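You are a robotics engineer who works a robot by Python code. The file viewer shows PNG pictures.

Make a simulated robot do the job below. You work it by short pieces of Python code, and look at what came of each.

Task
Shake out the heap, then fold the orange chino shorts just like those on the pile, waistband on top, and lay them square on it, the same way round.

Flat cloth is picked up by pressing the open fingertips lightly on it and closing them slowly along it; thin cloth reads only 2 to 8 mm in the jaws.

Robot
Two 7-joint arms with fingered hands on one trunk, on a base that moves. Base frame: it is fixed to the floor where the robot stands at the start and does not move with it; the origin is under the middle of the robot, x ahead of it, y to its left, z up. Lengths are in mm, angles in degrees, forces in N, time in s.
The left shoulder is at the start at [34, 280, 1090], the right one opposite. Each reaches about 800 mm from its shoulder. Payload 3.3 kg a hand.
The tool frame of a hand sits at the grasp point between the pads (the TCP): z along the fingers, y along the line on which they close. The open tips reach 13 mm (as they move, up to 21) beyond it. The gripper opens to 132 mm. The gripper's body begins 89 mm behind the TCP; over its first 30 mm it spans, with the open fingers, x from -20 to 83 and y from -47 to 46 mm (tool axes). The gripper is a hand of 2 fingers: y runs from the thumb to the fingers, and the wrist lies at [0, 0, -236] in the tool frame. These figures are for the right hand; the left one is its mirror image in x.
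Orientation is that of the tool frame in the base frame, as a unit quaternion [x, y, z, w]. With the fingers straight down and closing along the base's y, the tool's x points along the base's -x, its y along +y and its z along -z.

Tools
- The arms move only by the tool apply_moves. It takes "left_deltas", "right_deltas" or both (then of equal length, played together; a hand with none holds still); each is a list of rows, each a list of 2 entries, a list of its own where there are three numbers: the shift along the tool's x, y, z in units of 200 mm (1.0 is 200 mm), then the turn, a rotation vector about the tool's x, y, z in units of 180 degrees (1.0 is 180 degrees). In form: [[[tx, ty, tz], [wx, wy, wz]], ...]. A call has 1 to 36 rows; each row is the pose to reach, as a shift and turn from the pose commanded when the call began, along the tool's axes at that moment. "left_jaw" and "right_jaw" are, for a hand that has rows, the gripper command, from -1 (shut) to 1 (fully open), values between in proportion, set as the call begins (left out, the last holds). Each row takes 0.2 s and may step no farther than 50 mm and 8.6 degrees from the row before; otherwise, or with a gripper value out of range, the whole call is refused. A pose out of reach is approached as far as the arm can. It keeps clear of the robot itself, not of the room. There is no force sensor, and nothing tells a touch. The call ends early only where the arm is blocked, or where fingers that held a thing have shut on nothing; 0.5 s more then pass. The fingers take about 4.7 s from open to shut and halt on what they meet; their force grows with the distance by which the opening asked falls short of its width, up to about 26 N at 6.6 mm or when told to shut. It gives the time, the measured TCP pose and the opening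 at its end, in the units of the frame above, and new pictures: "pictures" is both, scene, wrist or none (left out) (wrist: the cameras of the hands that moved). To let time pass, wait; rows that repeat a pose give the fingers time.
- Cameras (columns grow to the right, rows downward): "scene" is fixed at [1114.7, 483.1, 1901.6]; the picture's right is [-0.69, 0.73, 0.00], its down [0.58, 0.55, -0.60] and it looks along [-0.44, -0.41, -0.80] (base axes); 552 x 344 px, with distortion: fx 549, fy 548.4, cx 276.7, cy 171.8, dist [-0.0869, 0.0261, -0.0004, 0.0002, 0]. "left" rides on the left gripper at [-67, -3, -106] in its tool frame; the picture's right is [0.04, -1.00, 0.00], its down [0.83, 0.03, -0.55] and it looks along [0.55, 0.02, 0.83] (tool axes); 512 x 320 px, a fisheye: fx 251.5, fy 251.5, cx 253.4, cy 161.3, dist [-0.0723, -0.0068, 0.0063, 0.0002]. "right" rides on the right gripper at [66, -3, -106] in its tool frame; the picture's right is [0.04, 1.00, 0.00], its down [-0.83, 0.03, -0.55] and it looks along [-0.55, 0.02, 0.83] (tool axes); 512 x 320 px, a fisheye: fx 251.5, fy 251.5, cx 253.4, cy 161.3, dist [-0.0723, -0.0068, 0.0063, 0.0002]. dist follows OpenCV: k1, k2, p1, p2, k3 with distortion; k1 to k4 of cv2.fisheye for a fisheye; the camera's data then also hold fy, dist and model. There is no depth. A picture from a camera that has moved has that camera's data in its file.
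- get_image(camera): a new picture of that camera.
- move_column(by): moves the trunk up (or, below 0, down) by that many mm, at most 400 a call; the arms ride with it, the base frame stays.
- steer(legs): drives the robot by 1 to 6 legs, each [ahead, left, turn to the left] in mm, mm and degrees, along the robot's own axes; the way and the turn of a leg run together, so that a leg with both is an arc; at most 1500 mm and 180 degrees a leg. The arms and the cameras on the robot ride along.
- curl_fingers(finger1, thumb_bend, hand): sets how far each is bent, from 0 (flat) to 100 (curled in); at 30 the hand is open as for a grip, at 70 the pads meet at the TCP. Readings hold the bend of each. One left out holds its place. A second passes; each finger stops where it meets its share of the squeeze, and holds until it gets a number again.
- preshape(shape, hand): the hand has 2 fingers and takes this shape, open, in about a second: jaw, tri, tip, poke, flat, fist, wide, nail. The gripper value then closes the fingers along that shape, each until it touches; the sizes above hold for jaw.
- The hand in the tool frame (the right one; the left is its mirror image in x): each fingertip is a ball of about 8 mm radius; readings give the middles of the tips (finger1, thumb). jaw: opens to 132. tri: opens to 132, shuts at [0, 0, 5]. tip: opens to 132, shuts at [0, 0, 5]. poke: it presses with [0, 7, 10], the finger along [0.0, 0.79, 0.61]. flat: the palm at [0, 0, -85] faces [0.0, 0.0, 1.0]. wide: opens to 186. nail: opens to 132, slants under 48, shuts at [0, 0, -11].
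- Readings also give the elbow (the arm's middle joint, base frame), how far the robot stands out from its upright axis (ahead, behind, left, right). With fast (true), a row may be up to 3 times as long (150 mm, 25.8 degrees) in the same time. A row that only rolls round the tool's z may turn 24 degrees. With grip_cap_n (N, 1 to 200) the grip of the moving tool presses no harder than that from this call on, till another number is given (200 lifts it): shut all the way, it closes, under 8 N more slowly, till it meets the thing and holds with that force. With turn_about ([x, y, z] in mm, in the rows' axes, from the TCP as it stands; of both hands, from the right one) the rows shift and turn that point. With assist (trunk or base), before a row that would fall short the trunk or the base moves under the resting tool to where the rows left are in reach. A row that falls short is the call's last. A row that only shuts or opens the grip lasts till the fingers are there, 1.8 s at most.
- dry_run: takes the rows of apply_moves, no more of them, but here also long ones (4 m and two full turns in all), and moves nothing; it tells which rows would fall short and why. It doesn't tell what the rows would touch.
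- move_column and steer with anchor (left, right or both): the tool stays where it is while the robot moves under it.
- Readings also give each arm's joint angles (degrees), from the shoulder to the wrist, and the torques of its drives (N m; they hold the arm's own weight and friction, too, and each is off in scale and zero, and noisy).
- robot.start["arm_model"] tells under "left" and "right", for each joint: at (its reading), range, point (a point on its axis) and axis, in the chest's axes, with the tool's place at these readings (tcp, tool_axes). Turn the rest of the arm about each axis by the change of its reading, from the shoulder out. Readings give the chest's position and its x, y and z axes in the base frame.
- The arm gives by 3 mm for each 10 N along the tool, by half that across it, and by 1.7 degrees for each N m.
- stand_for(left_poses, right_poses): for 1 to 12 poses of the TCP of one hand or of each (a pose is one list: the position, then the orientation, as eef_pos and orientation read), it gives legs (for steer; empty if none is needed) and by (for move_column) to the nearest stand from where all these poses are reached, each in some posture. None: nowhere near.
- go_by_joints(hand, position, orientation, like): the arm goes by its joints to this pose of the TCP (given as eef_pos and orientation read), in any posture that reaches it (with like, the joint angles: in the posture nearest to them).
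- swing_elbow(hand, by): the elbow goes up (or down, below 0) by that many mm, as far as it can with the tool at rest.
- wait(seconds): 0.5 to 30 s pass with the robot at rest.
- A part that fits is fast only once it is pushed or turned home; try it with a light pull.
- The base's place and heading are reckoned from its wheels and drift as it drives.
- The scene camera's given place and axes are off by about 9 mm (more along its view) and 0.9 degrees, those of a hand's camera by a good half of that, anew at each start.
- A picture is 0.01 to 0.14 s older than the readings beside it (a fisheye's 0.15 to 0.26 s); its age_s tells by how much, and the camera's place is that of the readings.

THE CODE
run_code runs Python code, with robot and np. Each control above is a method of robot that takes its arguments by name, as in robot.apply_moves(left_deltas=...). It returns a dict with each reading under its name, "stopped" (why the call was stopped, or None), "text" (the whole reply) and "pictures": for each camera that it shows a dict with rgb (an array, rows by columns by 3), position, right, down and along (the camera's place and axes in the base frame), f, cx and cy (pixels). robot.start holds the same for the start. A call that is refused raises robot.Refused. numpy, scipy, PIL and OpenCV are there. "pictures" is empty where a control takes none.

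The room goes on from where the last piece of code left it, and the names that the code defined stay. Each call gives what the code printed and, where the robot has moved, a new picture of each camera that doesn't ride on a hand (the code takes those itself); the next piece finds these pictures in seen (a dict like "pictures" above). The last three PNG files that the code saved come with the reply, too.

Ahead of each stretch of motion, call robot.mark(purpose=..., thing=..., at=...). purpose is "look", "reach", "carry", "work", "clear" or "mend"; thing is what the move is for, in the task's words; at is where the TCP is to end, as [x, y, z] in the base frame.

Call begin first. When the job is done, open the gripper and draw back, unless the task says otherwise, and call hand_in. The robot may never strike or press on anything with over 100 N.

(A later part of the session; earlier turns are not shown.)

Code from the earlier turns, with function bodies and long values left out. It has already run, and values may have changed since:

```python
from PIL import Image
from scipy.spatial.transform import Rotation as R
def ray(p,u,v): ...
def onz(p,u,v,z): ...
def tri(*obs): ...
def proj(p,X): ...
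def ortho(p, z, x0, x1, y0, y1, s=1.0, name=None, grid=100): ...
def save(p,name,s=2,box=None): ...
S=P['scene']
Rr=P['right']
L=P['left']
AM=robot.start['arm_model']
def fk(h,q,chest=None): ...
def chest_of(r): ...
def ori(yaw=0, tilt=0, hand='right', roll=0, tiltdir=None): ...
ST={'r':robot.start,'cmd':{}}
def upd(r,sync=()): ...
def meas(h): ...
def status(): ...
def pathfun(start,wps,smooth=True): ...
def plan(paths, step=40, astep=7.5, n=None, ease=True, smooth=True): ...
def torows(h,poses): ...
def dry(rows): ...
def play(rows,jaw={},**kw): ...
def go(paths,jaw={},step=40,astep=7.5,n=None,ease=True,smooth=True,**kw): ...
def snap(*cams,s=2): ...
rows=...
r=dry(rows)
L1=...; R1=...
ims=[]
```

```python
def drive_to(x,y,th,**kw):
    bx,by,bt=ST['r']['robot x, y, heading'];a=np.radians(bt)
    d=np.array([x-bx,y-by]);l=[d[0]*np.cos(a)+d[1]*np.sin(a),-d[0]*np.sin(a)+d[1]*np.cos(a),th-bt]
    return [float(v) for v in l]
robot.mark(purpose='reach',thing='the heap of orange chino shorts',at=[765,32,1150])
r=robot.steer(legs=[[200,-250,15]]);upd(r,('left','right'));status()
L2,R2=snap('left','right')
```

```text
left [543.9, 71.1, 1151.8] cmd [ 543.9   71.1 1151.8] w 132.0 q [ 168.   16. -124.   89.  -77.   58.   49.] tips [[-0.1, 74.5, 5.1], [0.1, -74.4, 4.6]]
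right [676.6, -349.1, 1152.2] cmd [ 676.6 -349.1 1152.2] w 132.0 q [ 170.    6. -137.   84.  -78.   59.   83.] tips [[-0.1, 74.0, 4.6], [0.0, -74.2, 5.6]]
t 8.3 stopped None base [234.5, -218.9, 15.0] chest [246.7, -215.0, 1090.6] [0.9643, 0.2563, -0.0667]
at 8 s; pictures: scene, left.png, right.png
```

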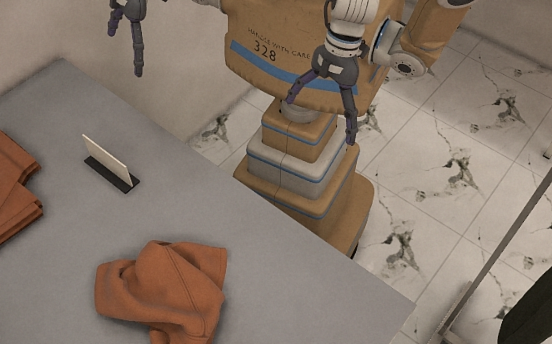

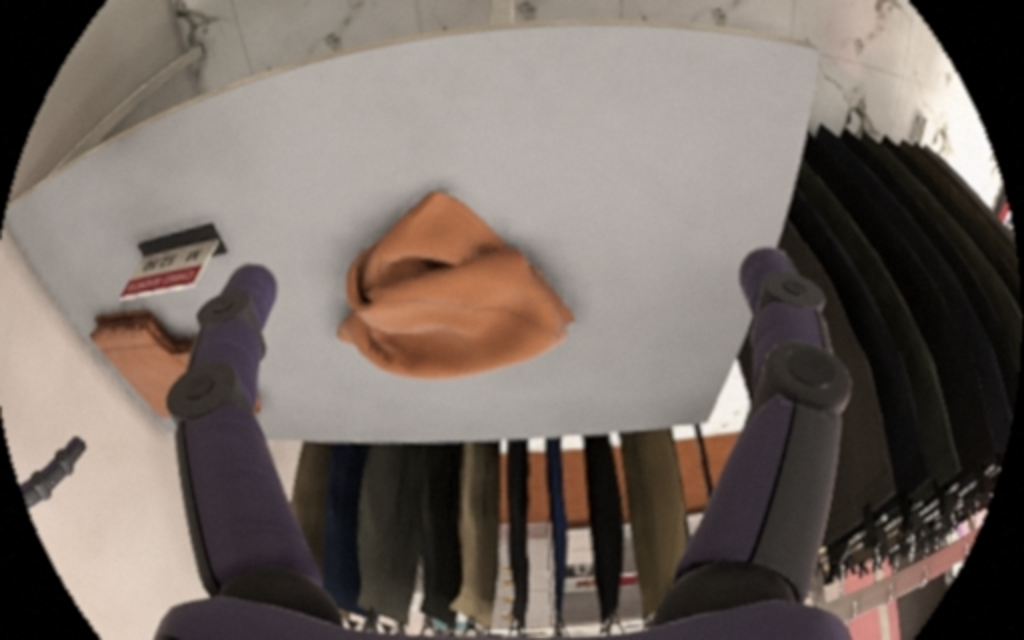

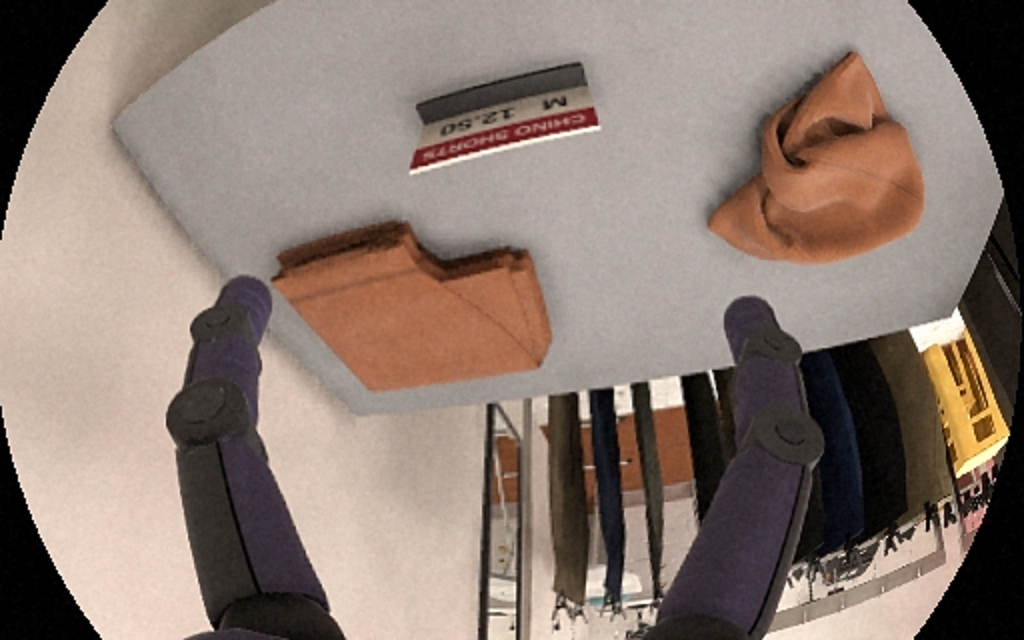

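```python
r=robot.steer(legs=[drive_to(450,-268,15)]);upd(r,('left','right'));status()
L3,R3,S3=snap('left','right','scene')
save(R3,'scene.png',4,(80,20,340,200))
```

```text
left [763.9, 20.6, 1151.2] cmd [ 763.9   20.6 1151.2] w 132.0 q [ 168.   16. -124.   89.  -77.   58.   48.] tips [[-0.1, 74.5, 5.1], [0.1, -74.4, 4.6]]
right [895.1, -400.0, 1150.8] cmd [ 895.1 -400.  1150.8] w 132.0 q [ 170.    6. -137.   84.  -78.   59.   83.] tips [[-0.1, 74.0, 4.6], [0.0, -74.2, 5.6]]
t 10.6 stopped None base [447.7, -269.3, 14.9] chest [464.6, -264.4, 1090.6] [0.9651, 0.2527, -0.0681]
at 11 s; pictures: scene, left.png, right.png, scene.png
```

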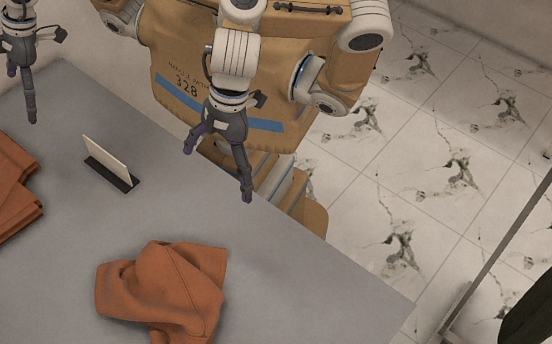

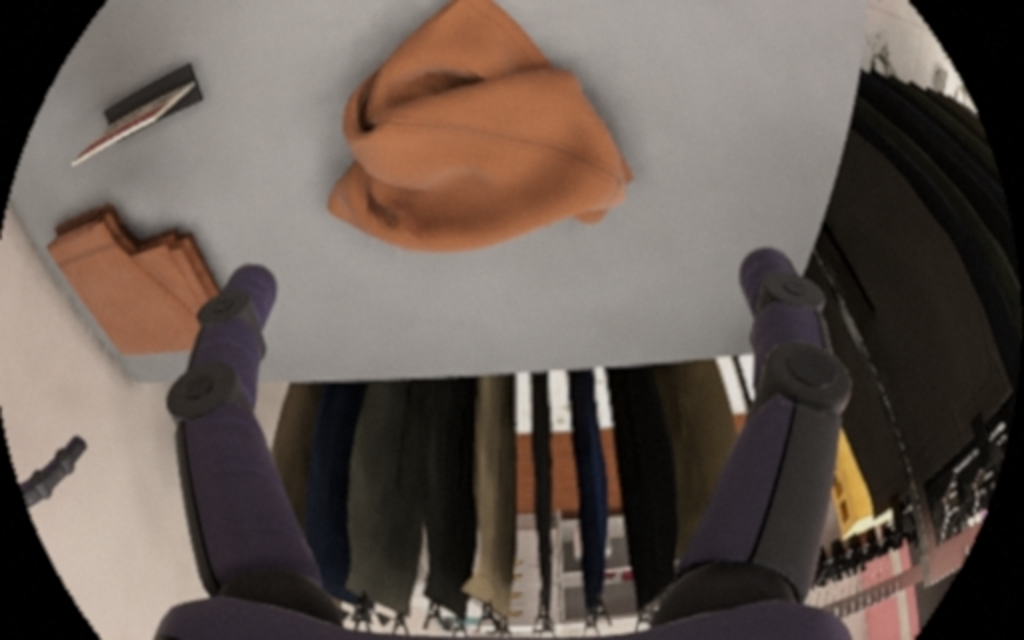

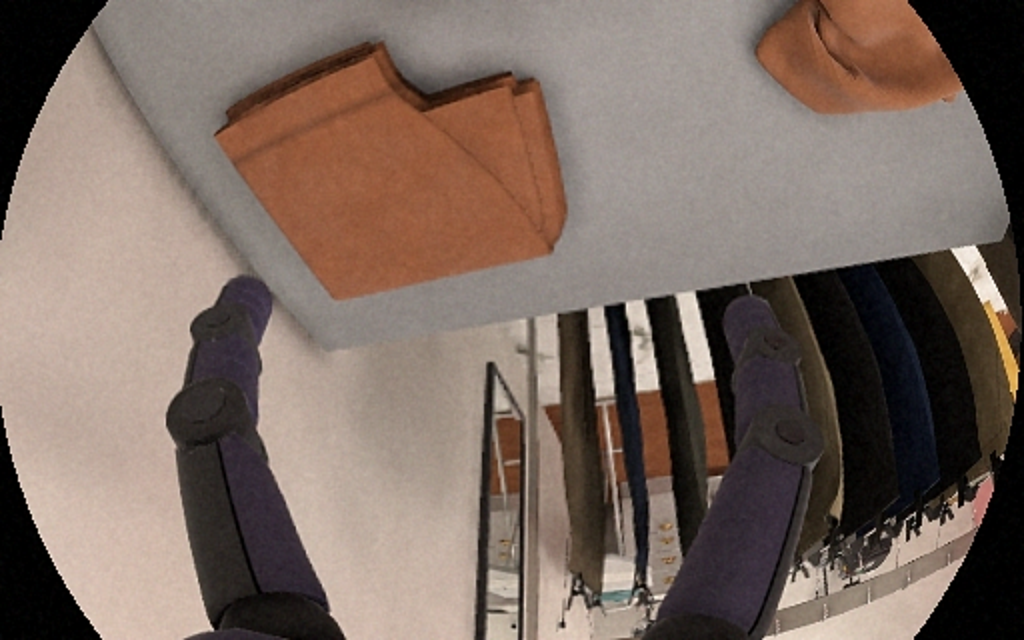

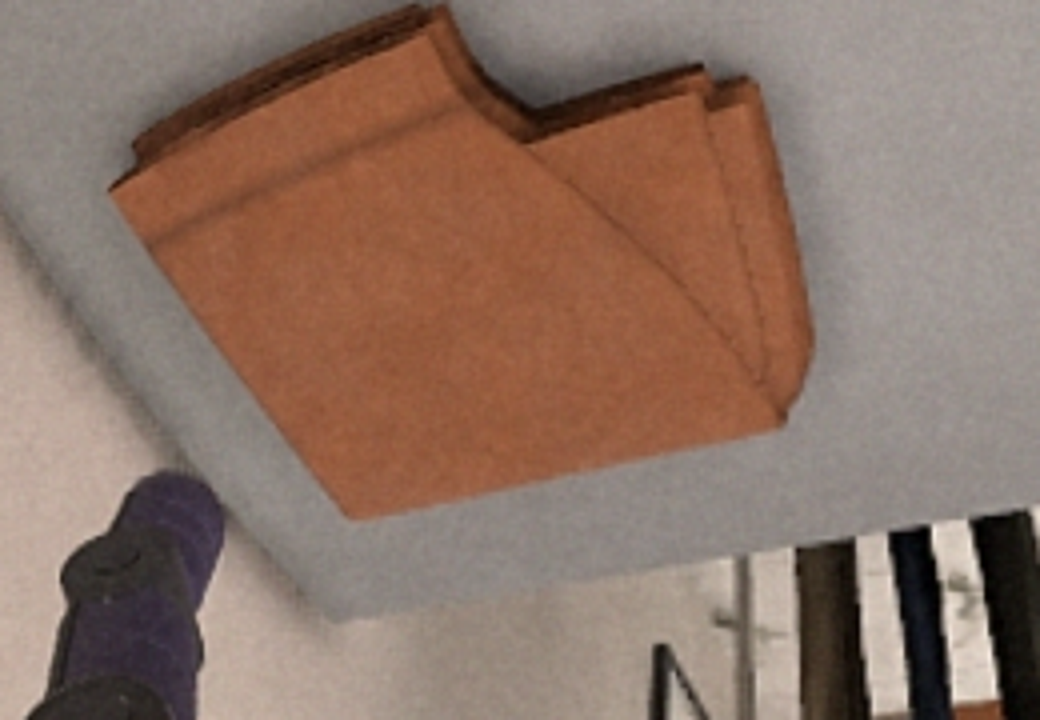

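```python
print('wb right',tri((R3,107.5,67),(R2,137,139)))
print('wb left',tri((R3,187,28.5),(R2,202,118),(S,35.5,161.5)))
print('far right',tri((R3,167.5,149.5),(R2,186,195),(L3,61,177)))
print('far left',tri((R3,276,126),(R2,270,184)))
print('hem corner',tri((R3,253.5,42.5),(R2,255,130)))
print('sign base',tri((R2,291,32),(S,139.5,181.5),(L3,95,32)))
print('table far right',tri((R3,164,175),(R2,178,207),(L3,66,191)))
a=ortho(R3,830,850,1300,-800,-330,1.6,grid=50);b=ortho(R2,830,850,1300,-800,-330,1.6,grid=50)
Image.fromarray(np.hstack([a,b])).save('o1.png')
a=ortho(L3,840,700,1150,-250,220,1.5,grid=50);b=ortho(S3,840,700,1150,-250,220,1.5,grid=50)
Image.fromarray(np.hstack([a,b])).save('o2.png')
save(R2,'o3.png',8,(340,15,480,145))
```

```text
wb right (array([ 926. , -716.1,  833.2]), [1.4, 1.4])
wb left (array([ 920.2, -531.4,  819.4]), [2.0, 4.6, 6.5])
far right (array([1184.9, -691.4,  838.3]), [5.0, 5.7, 10.6])
far left (array([1162.7, -418. ,  850.5]), [0.6, 0.6])
hem corner (array([ 980.6, -422.3,  818.1]), [2.6, 2.6])
sign base (array([ 762.6, -307.5,  792.3]), [4.6, 9.3, 9.8])
table far right (array([1320.2, -794.2,  805.7]), [8.5, 4.4, 10.5])
at 11 s; pictures: o1.png, o2.png, o3.png
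```

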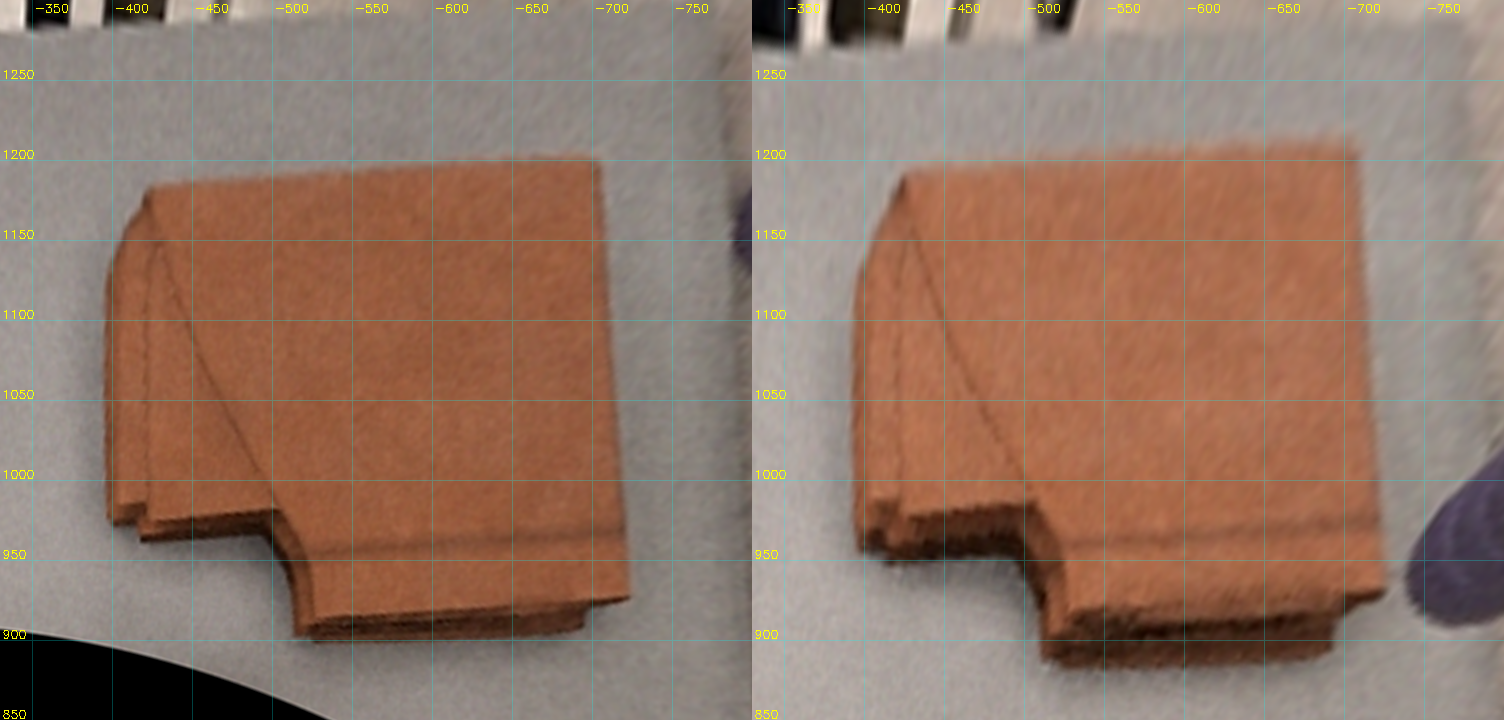

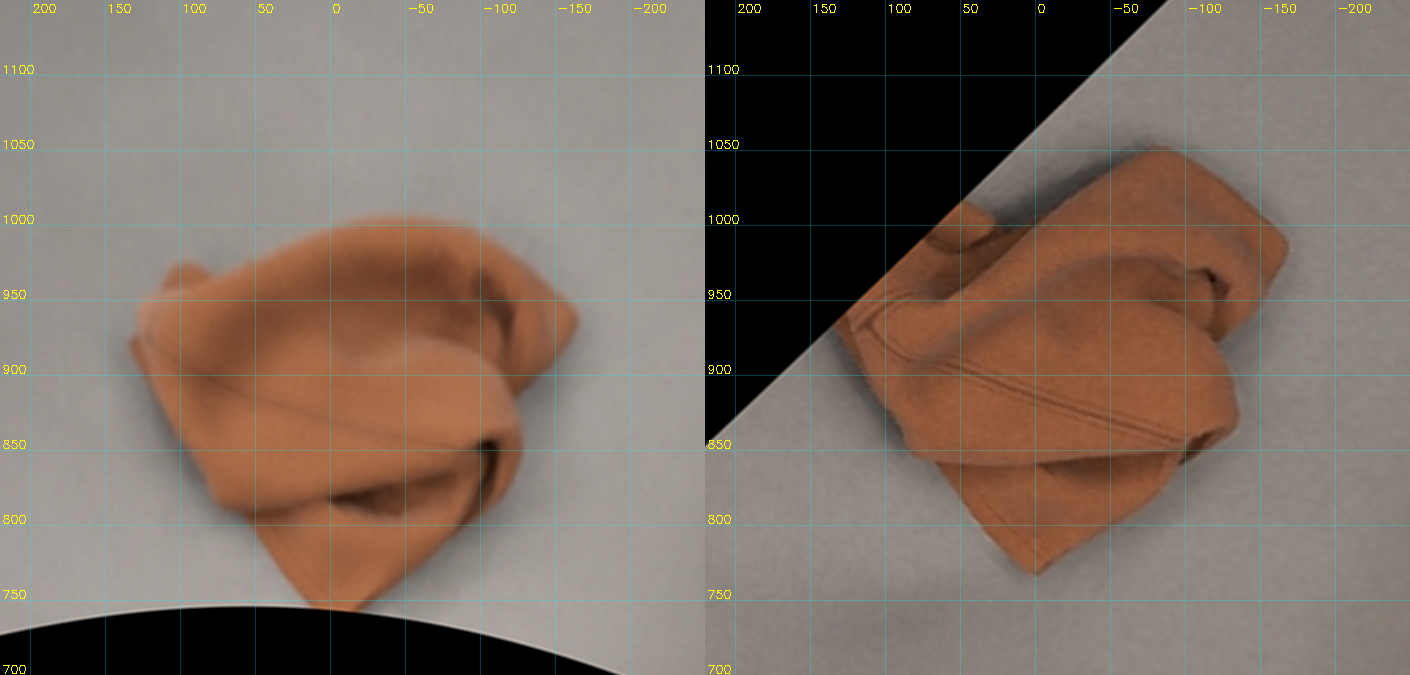

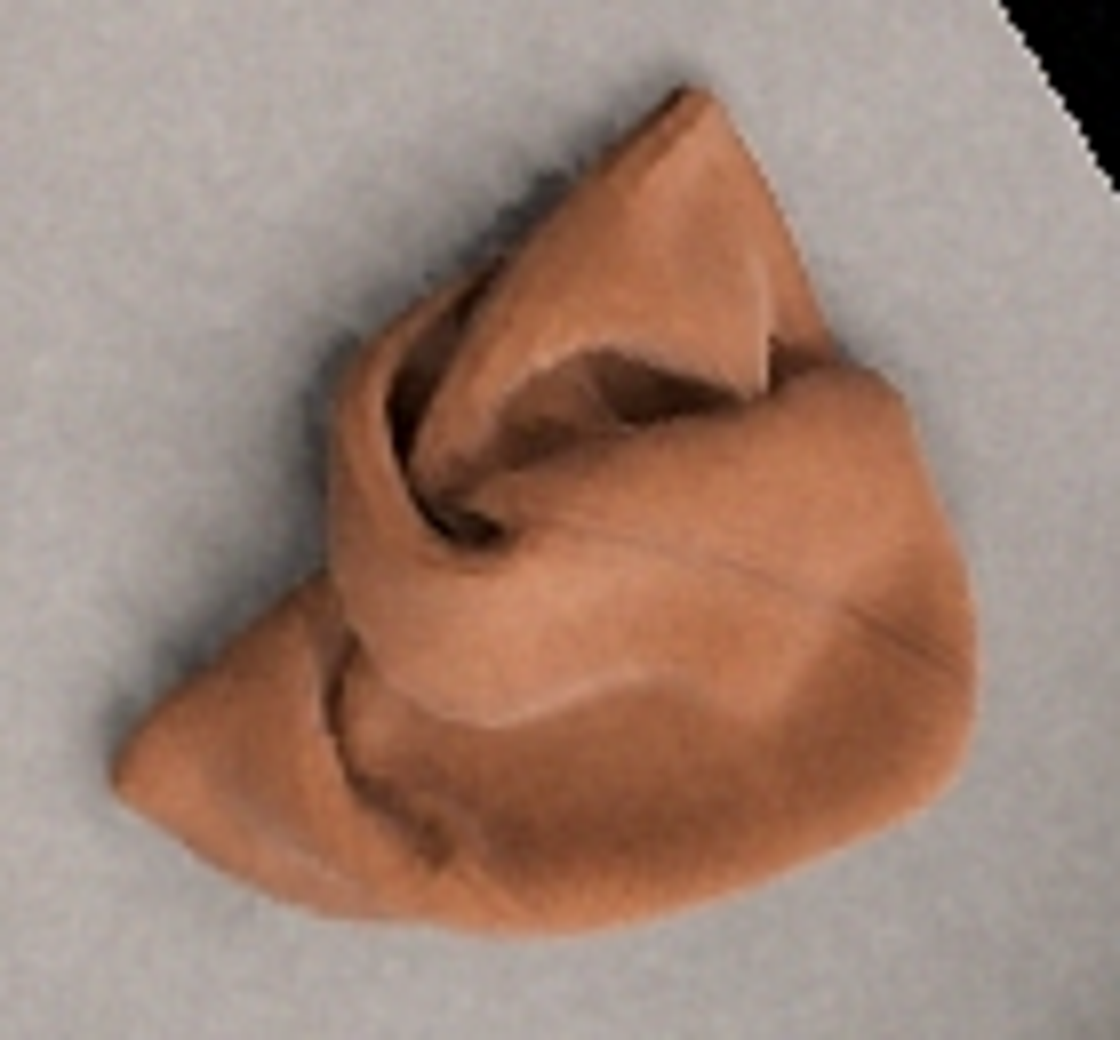

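```python
print('T junction',tri((S,205,337),(L3,310.5,90)))
print('seam end',tri((S,166,247),(L3,188,62.5),(R2,340+510/8,15+520/8)))
print('tip right',tri((S,98,266),(L3,164.5,103),(R3,378,26),(R2,354,112)))
print('bump',tri((S,224,298),(L3,287,36.5),(R2,340+880/8,15+380/8)))
save(S3,'o1.png',10,(130,270,240,344));save(L3,'o2.png',7,(150,0,330,135))
```

```text
T junction (array([929.8, 120.3, 836.7]), [5.7, 5.7])
seam end (array([853.8, -90.6, 851.7]), [3.9, 6.8, 4.4])
tip right (array([ 975.8, -184.5,  800.5]), [9.7, 12.2, 2.4, 5.1])
bump (array([834.3,  77.2, 808.5]), [9.4, 9.3, 3.1])
at 11 s; pictures: o1.png, o2.png
```

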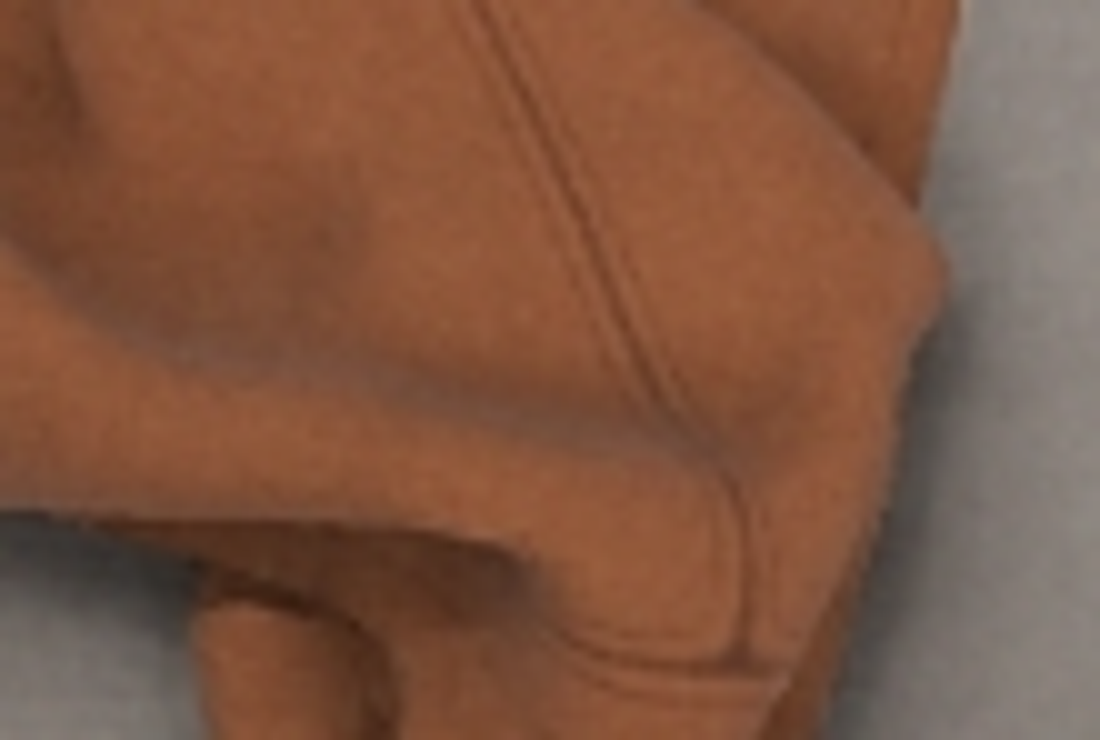

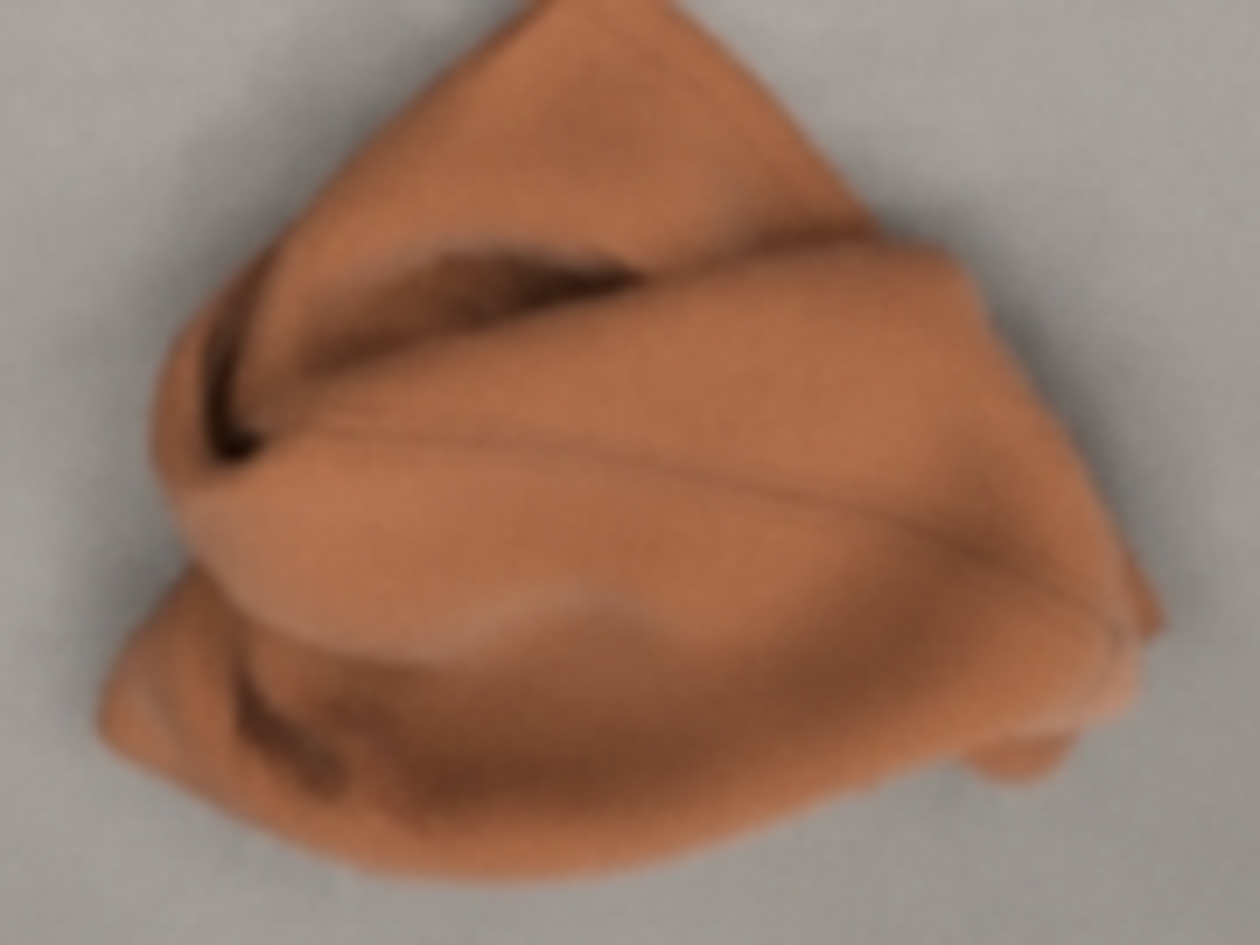

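```python
def jw(w): return float(np.clip(2*w/132-1,-1,1))
rows=plan({'left':[([925,150,975],ori(-76,5,'left',tiltdir=10))]})
r=dry(rows)
if 'short' not in r['text']:
    robot.mark(purpose='reach',thing='waistband of the heaped orange chino shorts',at=[940,110,835])
    play(rows,{'left':jw(95)});status()
    L4=snap('left')
```

```text
left hand would fall short: row 10, 11, 12 (row 10: joint 3 at its end (1 is at the shoulder); short by 9.0 mm and 2.0 degrees; another posture of the arm reaches the last pose; with assist the robot looks for a place from which the rows are in reach)
left fingertips at the last pose, as now bent (base frame): [[853.0, 133.0, 964.0], [997.0, 168.0, 977.0]]
at 11 s; pictures: scene
```

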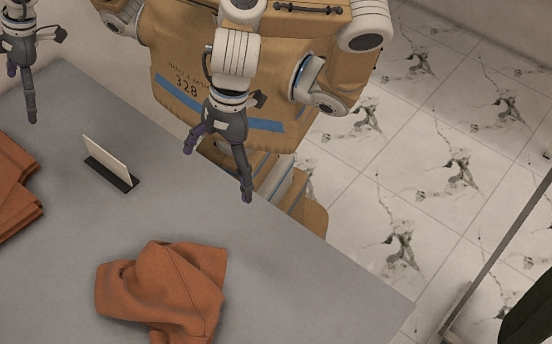

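```python
from scipy.optimize import least_squares
def rodr(a,t):
    K=np.array([[0,-a[2],a[1]],[a[2],0,-a[0]],[-a[1],a[0],0]]);return np.eye(3)+np.sin(t)*K+(1-np.cos(t))*K@K
MM={h:dict(ax=[np.array(a)/np.linalg.norm(a) for a in AM[h]['axis']],pt=[np.array(p) for p in AM[h]['point']],at=np.radians(AM[h]['at']),lo=np.radians([r[0] for r in AM[h]['range']]),hi=np.radians([r[1] for r in AM[h]['range']]),tcp=np.array(AM[h]['tcp']),T=np.array(AM[h]['tool_axes']).T) for h in('left','right')}
def fkj(h,q):
    m=MM[h];Rm=np.eye(3);t=np.zeros(3);P_=[];A_=[]
    for i in range(7):
        p=m['pt'][i];P_.append(Rm@p+t);A_.append(Rm@m['ax'][i]);Ri=rodr(m['ax'][i],q[i]-m['at'][i]);t=t+Rm@(p-Ri@p);Rm=Rm@Ri
    pos=Rm@m['tcp']+t;P_=np.array(P_);A_=np.array(A_)
    return pos,Rm@m['T'],np.vstack([np.cross(A_,pos-P_).T,A_.T*200]),P_
def chest_at(bx,by,th,dz=0):
    Rz=R.from_euler('z',th,degrees=True).as_matrix()
    return np.array([bx,by,1090.5+dz])+Rz@np.array([18.,2,0]),Rz@R.from_euler('y',3.9,degrees=True).as_matrix()
def ik(h,pos,rot,q0=None,chest=None,it=60,mg=3):
    c,A=chest or chest_of(ST['r']);m=MM[h]
    p=A.T@(np.array(pos,float)-c);Rt=A.T@rot.as_matrix()
    q=np.radians(ST['r'][h+'_joint angles'] if q0 is None else q0);lo=m['lo']+np.radians(mg);hi=m['hi']-np.radians(mg)
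    for k in range(it):
        pp,Rr_,J,P_=fkj(h,q);e=np.r_[p-pp,200*R.from_matrix(Rt@Rr_.T).as_rotvec()]
        if np.linalg.norm(e)<.3 and k>2: break
        w=np.ones(7)
        for _ in range(3):
            Jw=J*w;dq=w*(Jw.T@np.linalg.solve(Jw@Jw.T+100*np.eye(6),e))
            bad=((q>=hi-1e-6)&(dq>0))|((q<=lo+1e-6)&(dq<0))
            if not bad.any(): break
            w[bad]=0
        q=np.clip(q+dq*min(1,.3/(abs(dq).max()+1e-9)),lo,hi)
    return np.degrees(q),float(np.linalg.norm(e)),c+A@P_[3]
def reach(h,pos,rot,chest=None):
    best=None
    for q0 in ([110,30,-90,60,-60,40,0],[60,30,-40,60,0,-30,0],[150,15,-125,90,-70,55,50]):
        s=ik(h,pos,rot,q0,chest)
        if best is None or s[1]<best[1]: best=s
        if s[1]<1: break
    return best
for e in (2,10,20,40,80,120,144):
    q=np.radians([90,20,-90,e,0,0,0]);P_=fkj('left',q)[3];print(e,np.linalg.norm(P_[5]-P_[1]).round())
for t in (0,10,20,30,45):
    for z in (975,835):
        s=reach('left',[935,120,z],ori(-76,t,'left',tiltdir=10));print(t,z,s[0].round(),round(s[1],1),s[2].round())
```

```text
2 561.0
10 563.0
20 561.0
40 545.0
80 465.0
120 329.0
144 228.0
0 975 [ 127.    2. -144.   45.  -65.   61.  -47.] 50.3 [ 677.   47. 1203.]
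0 835 [ 105.   -3. -144.   25.  -69.   55.  -55.] 19.6 [ 686.   81. 1154.]
10 975 [ 124.   -0. -144.   35.  -73.   56.  -57.] 0.9 [ 669.   60. 1215.]
10 835 [ 114.   11. -134.   56.  -57.   31.  -39.] 0.0 [ 671.  114. 1170.]
20 975 [ 131.   17. -127.   68.  -64.   28.  -38.] 0.0 [ 624.  132. 1248.]
20 835 [ 114.   22. -124.   76.  -56.    9.  -34.] 0.0 [ 645.  164. 1171.]
30 975 [ 130.   27. -119.   85.  -63.    9.  -31.] 0.0 [ 599.  175. 1241.]
30 835 [ 112.   30. -119.   90.  -53.   -9.  -31.] 0.0 [ 624.  197. 1159.]
45 975 [ 126.   38. -112.  105.  -60.  -15.  -25.] 0.0 [ 576.  217. 1214.]
45 835 [ 106.   39. -115.  104.  -45.  -33.  -33.] 0.0 [ 599.  230. 1129.]
at 11 s; pictures: none, as the robot has not moved
```

```python
rows=plan({'left':[([905,135,960],ori(-76,15,'left',tiltdir=10))]})
r=dry(rows)
if 'short' not in r['text']:
    robot.mark(purpose='reach',thing='waistband of the heaped orange chino shorts',at=[940,110,835])
    play(rows,{'left':jw(95)});status()
    L4=snap('left')
```

```text
every row is in reach
left fingertips at the last pose, as now bent (base frame): [[836.0, 118.0, 936.0], [976.0, 153.0, 975.0]]
left [904.6, 136.2, 959.7] cmd [905. 135. 960.] w 92.0 q [ 132.   20. -129.   73.  -66.   30.  -40.] tips [[0.3, 54.7, 4.6], [0.1, -56.5, 4.8]]
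right [894.0, -399.4, 1151.5] cmd [ 895.1 -400.  1150.8] w 132.0 q [ 170.    6. -137.   85.  -78.   59.   84.] tips [[-0.1, 74.0, 4.6], [0.0, -74.2, 5.6]]
t 13.5 stopped None base [447.5, -269.3, 14.9] chest [464.7, -263.8, 1091.2] [0.9651, 0.2528, -0.0683]
at 13 s; pictures: scene, left.png
```

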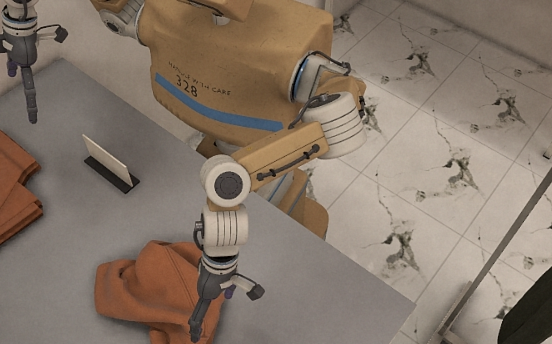

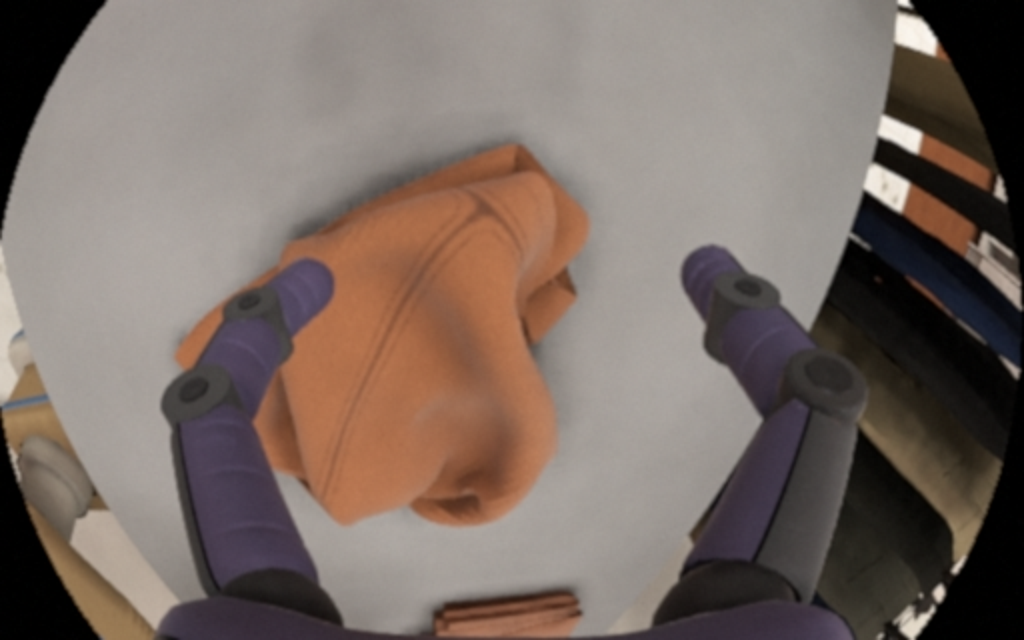

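```python
save(L4,'o1.png',8,(170,60,310,190))
print('T',tri((L4,241,103),(S,205,337)),tri((L4,241,103),(L3,310.5,90)),tri((L4,241,103),(L3,310.5,90),(S,205,337)))
print('corner under',tri((L4,260,72.5),(L3,150+1165/7,625/7)))
print('wb top',tri((L4,274,88),(L3,150+1135/7,700/7)))
print('bump2',tri((L4,294,111),(L3,150+1030/7,780/7)))
print('hem tip',tri((L4,88,179),(S,226.5,248),(L1,221,161.5)))
```

```text
T (array([931.3, 115. , 826.8]), [2.8, 2.8]) (array([925.9, 123.2, 839.4]), [1.7, 1.7]) (array([929.4, 120.4, 836.1]), [1.1, 5.2, 6.1])
corner under (array([953.6, 147.4, 793.3]), [2.2, 2.2])
wb top (array([966.8, 135.6, 813.8]), [1.3, 1.3])
bump2 (array([1003.8,  107.8,  803.9]), [0.8, 0.8])
hem tip (array([746.1,  -8.3, 795.3]), [5.7, 10.3, 7.0])
at 13 s; pictures: o1.png
```

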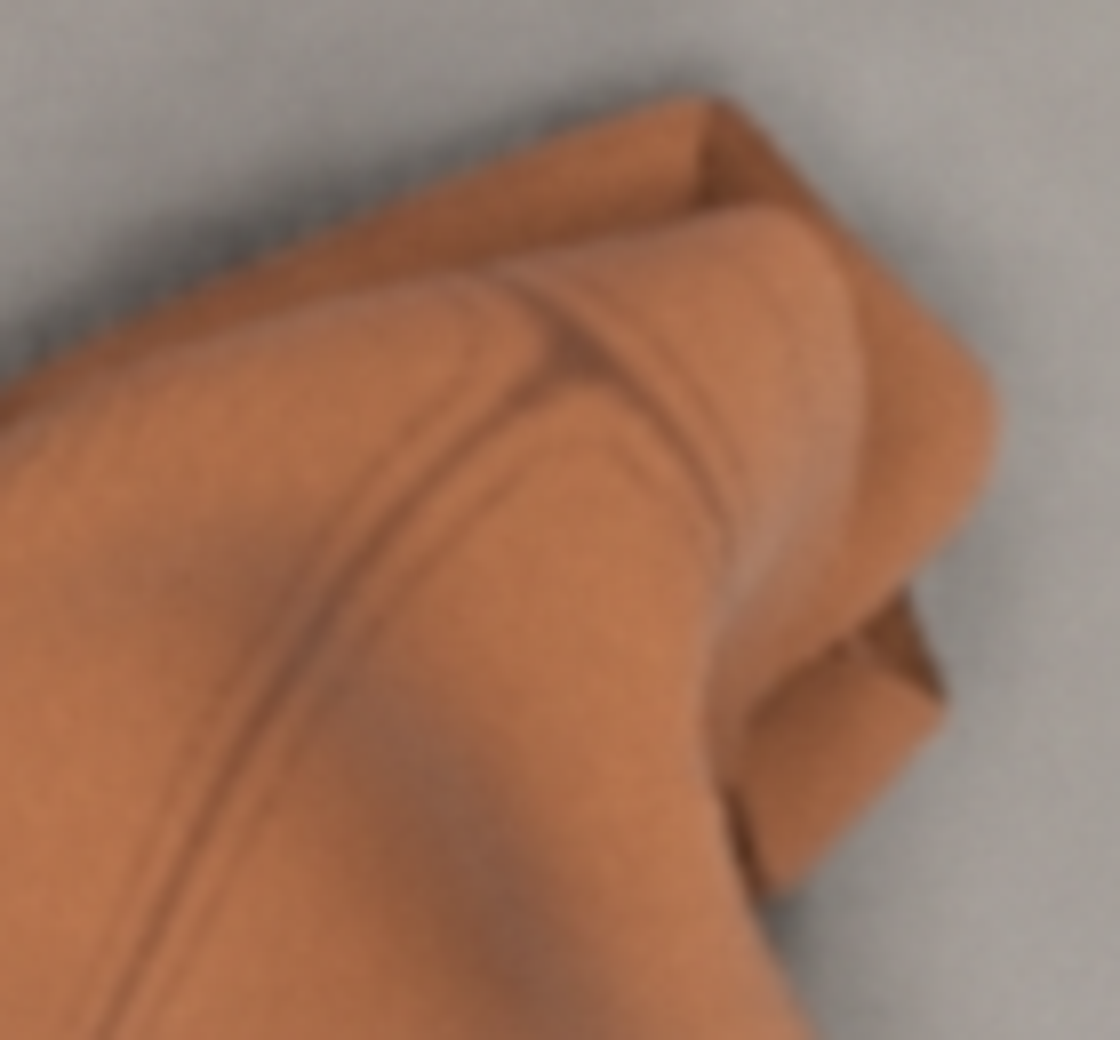

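```python
o=ori(35,15,'left',tiltdir=35)
rows=plan({'left':[([928,104,885],o),([941,111,830],o)]})
r=dry(rows)
if 'short' not in r['text']:
    play(rows,{'left':jw(78)});status()
    L5=snap('left')
```

```text
every row is in reach
left fingertips at the last pose, as now bent (base frame): [[973.0, 67.0, 825.0], [909.0, 158.0, 825.0]]
left [940.3, 111.1, 830.7] cmd [941. 111. 830.] w 77.2 q [ 110.   11. -122.   59.  -68.   14.   70.] tips [[-0.2, 46.1, 5.0], [0.2, -46.9, 5.2]]
right [893.8, -400.0, 1151.6] cmd [ 895.1 -400.  1150.8] w 132.0 q [ 170.    6. -137.   85.  -78.   59.   84.] tips [[-0.1, 74.0, 4.6], [0.0, -74.2, 5.6]]
t 17.6 stopped None base [447.5, -269.3, 14.9] chest [464.7, -264.2, 1091.5] [0.9651, 0.2528, -0.068]
at 18 s; pictures: scene, left.png
```

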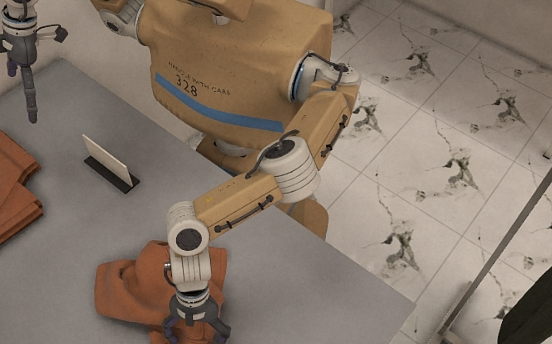

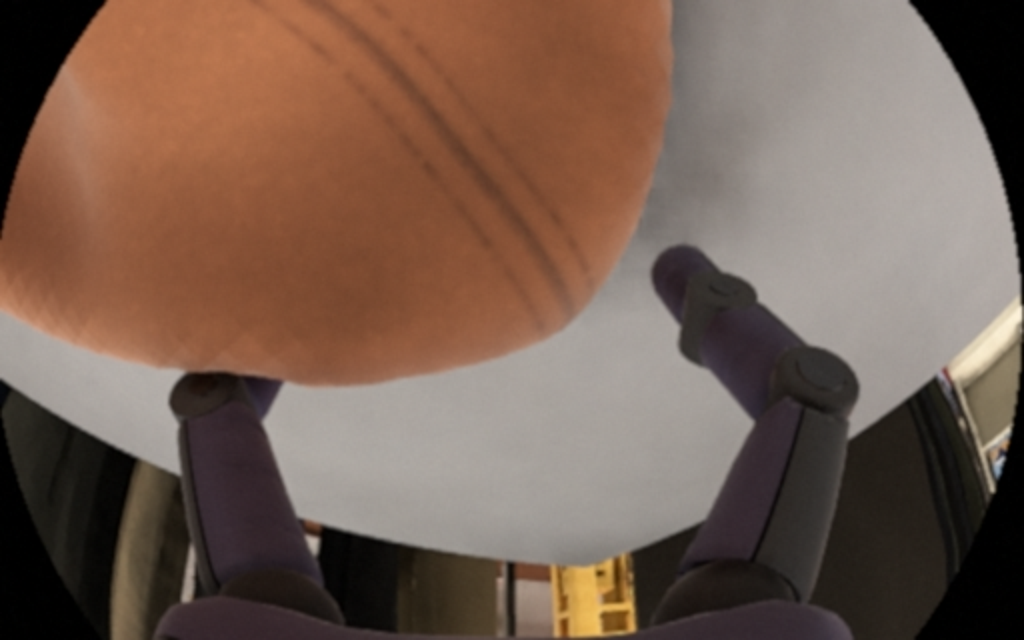

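```python
def grip(jaw,n=2,**kw):
    return play({h:[ST['cmd'][h]]*n for h in jaw},jaw,**kw)
r=grip({'left':-1});status();print(r['left_bend'])
L6=snap('left')
```

```text
left [940.3, 111.0, 830.1] cmd [941. 111. 830.] w 11.8 q [ 110.   11. -122.   59.  -68.   14.   70.] tips [[0.8, 25.1, 3.4], [-0.3, 7.5, -0.5]]
right [894.2, -399.9, 1151.4] cmd [ 895.1 -400.  1150.8] w 132.0 q [ 170.    6. -137.   85.  -78.   59.   84.] tips [[-0.1, 74.0, 4.6], [0.0, -74.2, 5.6]]
t 21.7 stopped None base [447.5, -269.3, 14.9] chest [464.9, -264.1, 1091.4] [0.9651, 0.2528, -0.0683]
[61.0, 74.0]
at 22 s; pictures: scene, left.png
```

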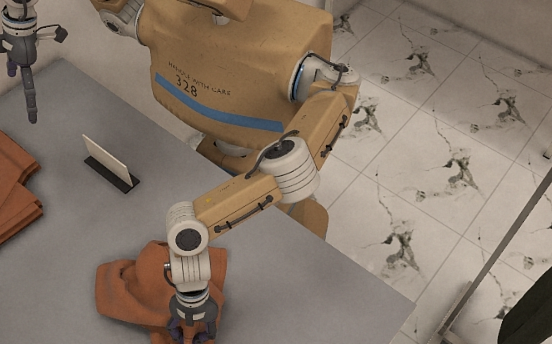

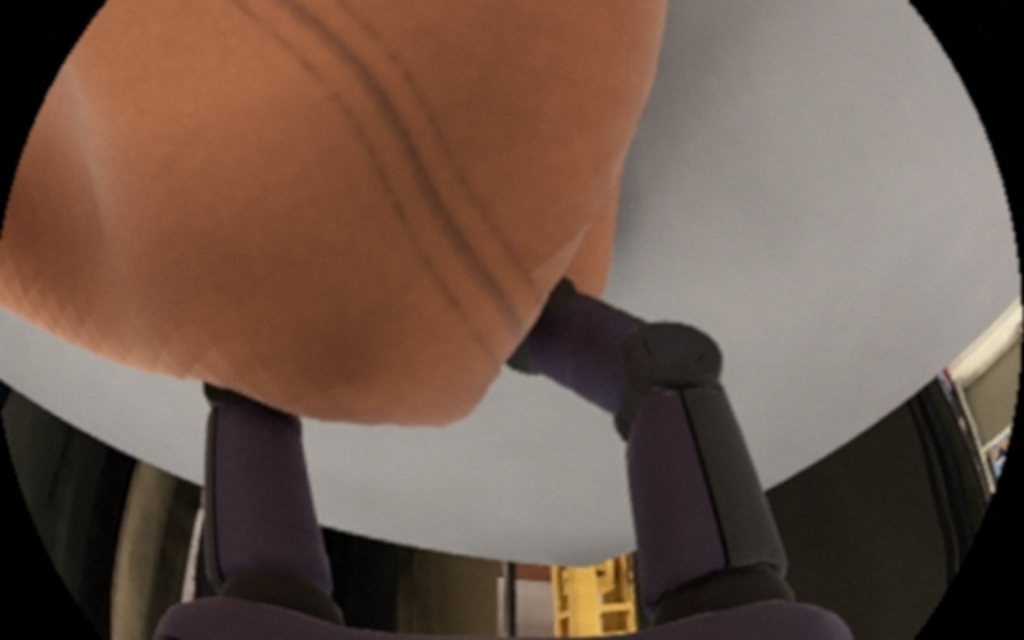

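```python
robot.mark(purpose='work',thing='shake out the heap: lift the orange chino shorts',at=[850,40,1400])
rows=plan({'left':[([925,95,930],ori(35,18,'left',tiltdir=35)),([860,40,1140],ori(25,35,'left'))]},step=35)
r=dry(rows)
if 'short' not in r['text']:
    play(rows);status()
    L7,R7=snap('left','right')
```

```text
every row is in reach
left fingertips at the last pose, as now bent (base frame): [[872.0, 19.0, 1137.0], [863.0, 34.0, 1139.0]]
left [859.3, 39.8, 1139.8] cmd [ 860.   40. 1140.] w 11.2 q [ 159.   13. -118.   90.  -76.   28.   81.] tips [[-0.1, 23.8, 3.7], [0.0, 7.5, 1.1]]
right [894.5, -399.9, 1151.1] cmd [ 895.1 -400.  1150.8] w 132.0 q [ 170.    6. -137.   84.  -78.   59.   83.] tips [[-0.1, 74.0, 4.6], [0.0, -74.2, 5.6]]
t 25.3 stopped None base [447.5, -269.3, 14.9] chest [464.3, -264.4, 1090.8] [0.9651, 0.2528, -0.0679]
at 26 s; pictures: scene, left.png, right.png
```

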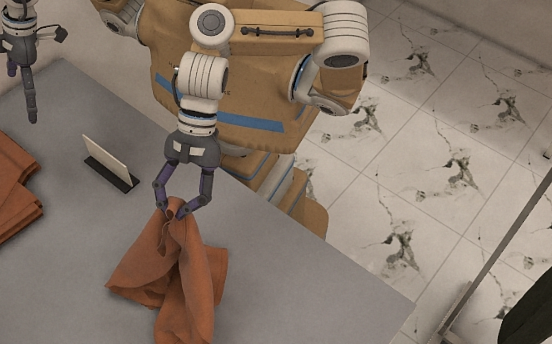

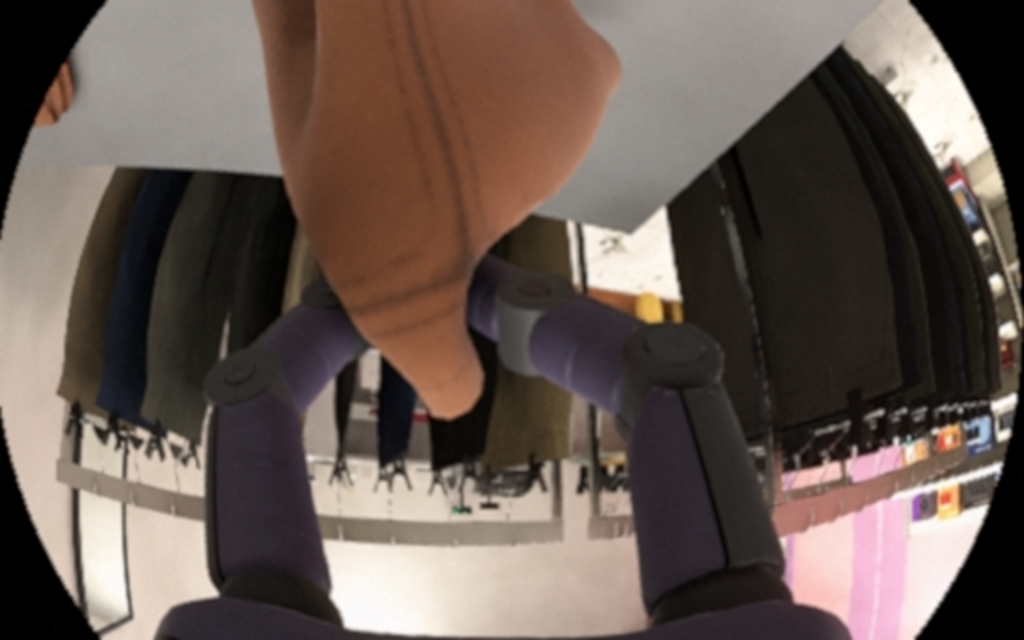

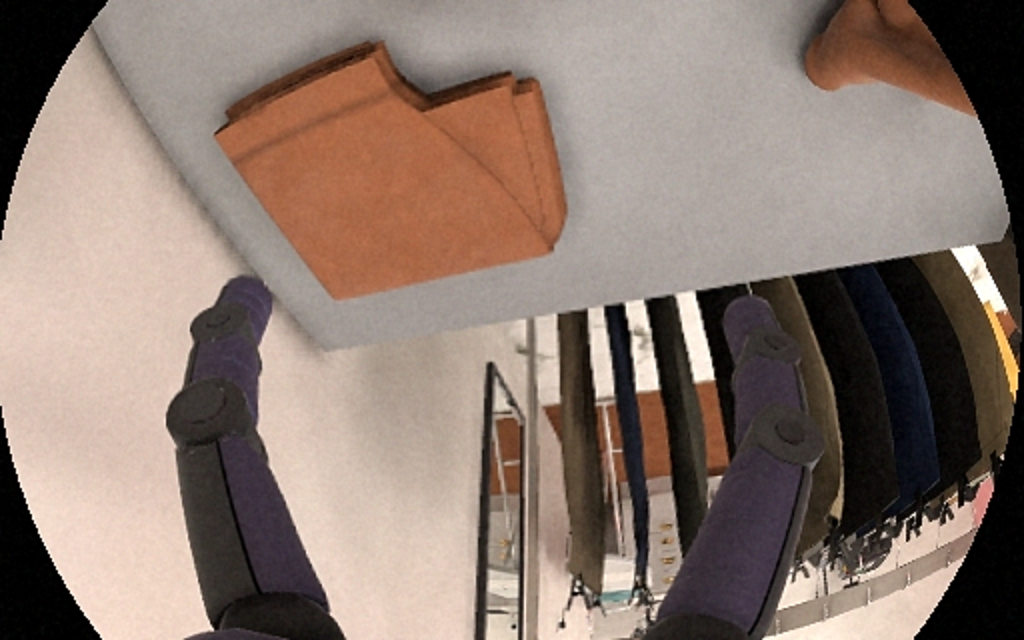

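```python
r=robot.move_column(by=250);upd(r,('left','right'));status()
L8,R8,S8=snap('left','right','scene',s=0)
save(S8,'o1.png',4,(60,60,330,344));save(R8,'o2.png',2)
```

```text
left [859.8, 40.1, 1388.8] cmd [ 859.8   40.1 1388.8] w 11.0 q [ 149.   13. -110.   84.  -84.   23.   76.] tips [[-0.1, 23.8, 3.7], [0.0, 7.5, 1.1]]
right [895.2, -399.6, 1400.6] cmd [ 895.2 -399.6 1400.6] w 132.0 q [ 162.    5. -134.   79.  -84.   56.   78.] tips [[-0.1, 74.0, 4.6], [0.0, -74.2, 5.6]]
t 30.1 stopped None base [447.5, -269.3, 14.9] chest [452.7, -267.3, 1340.3] [0.9673, 0.2534, -0.0068]
at 31 s; pictures: scene, o1.png, o2.png
```

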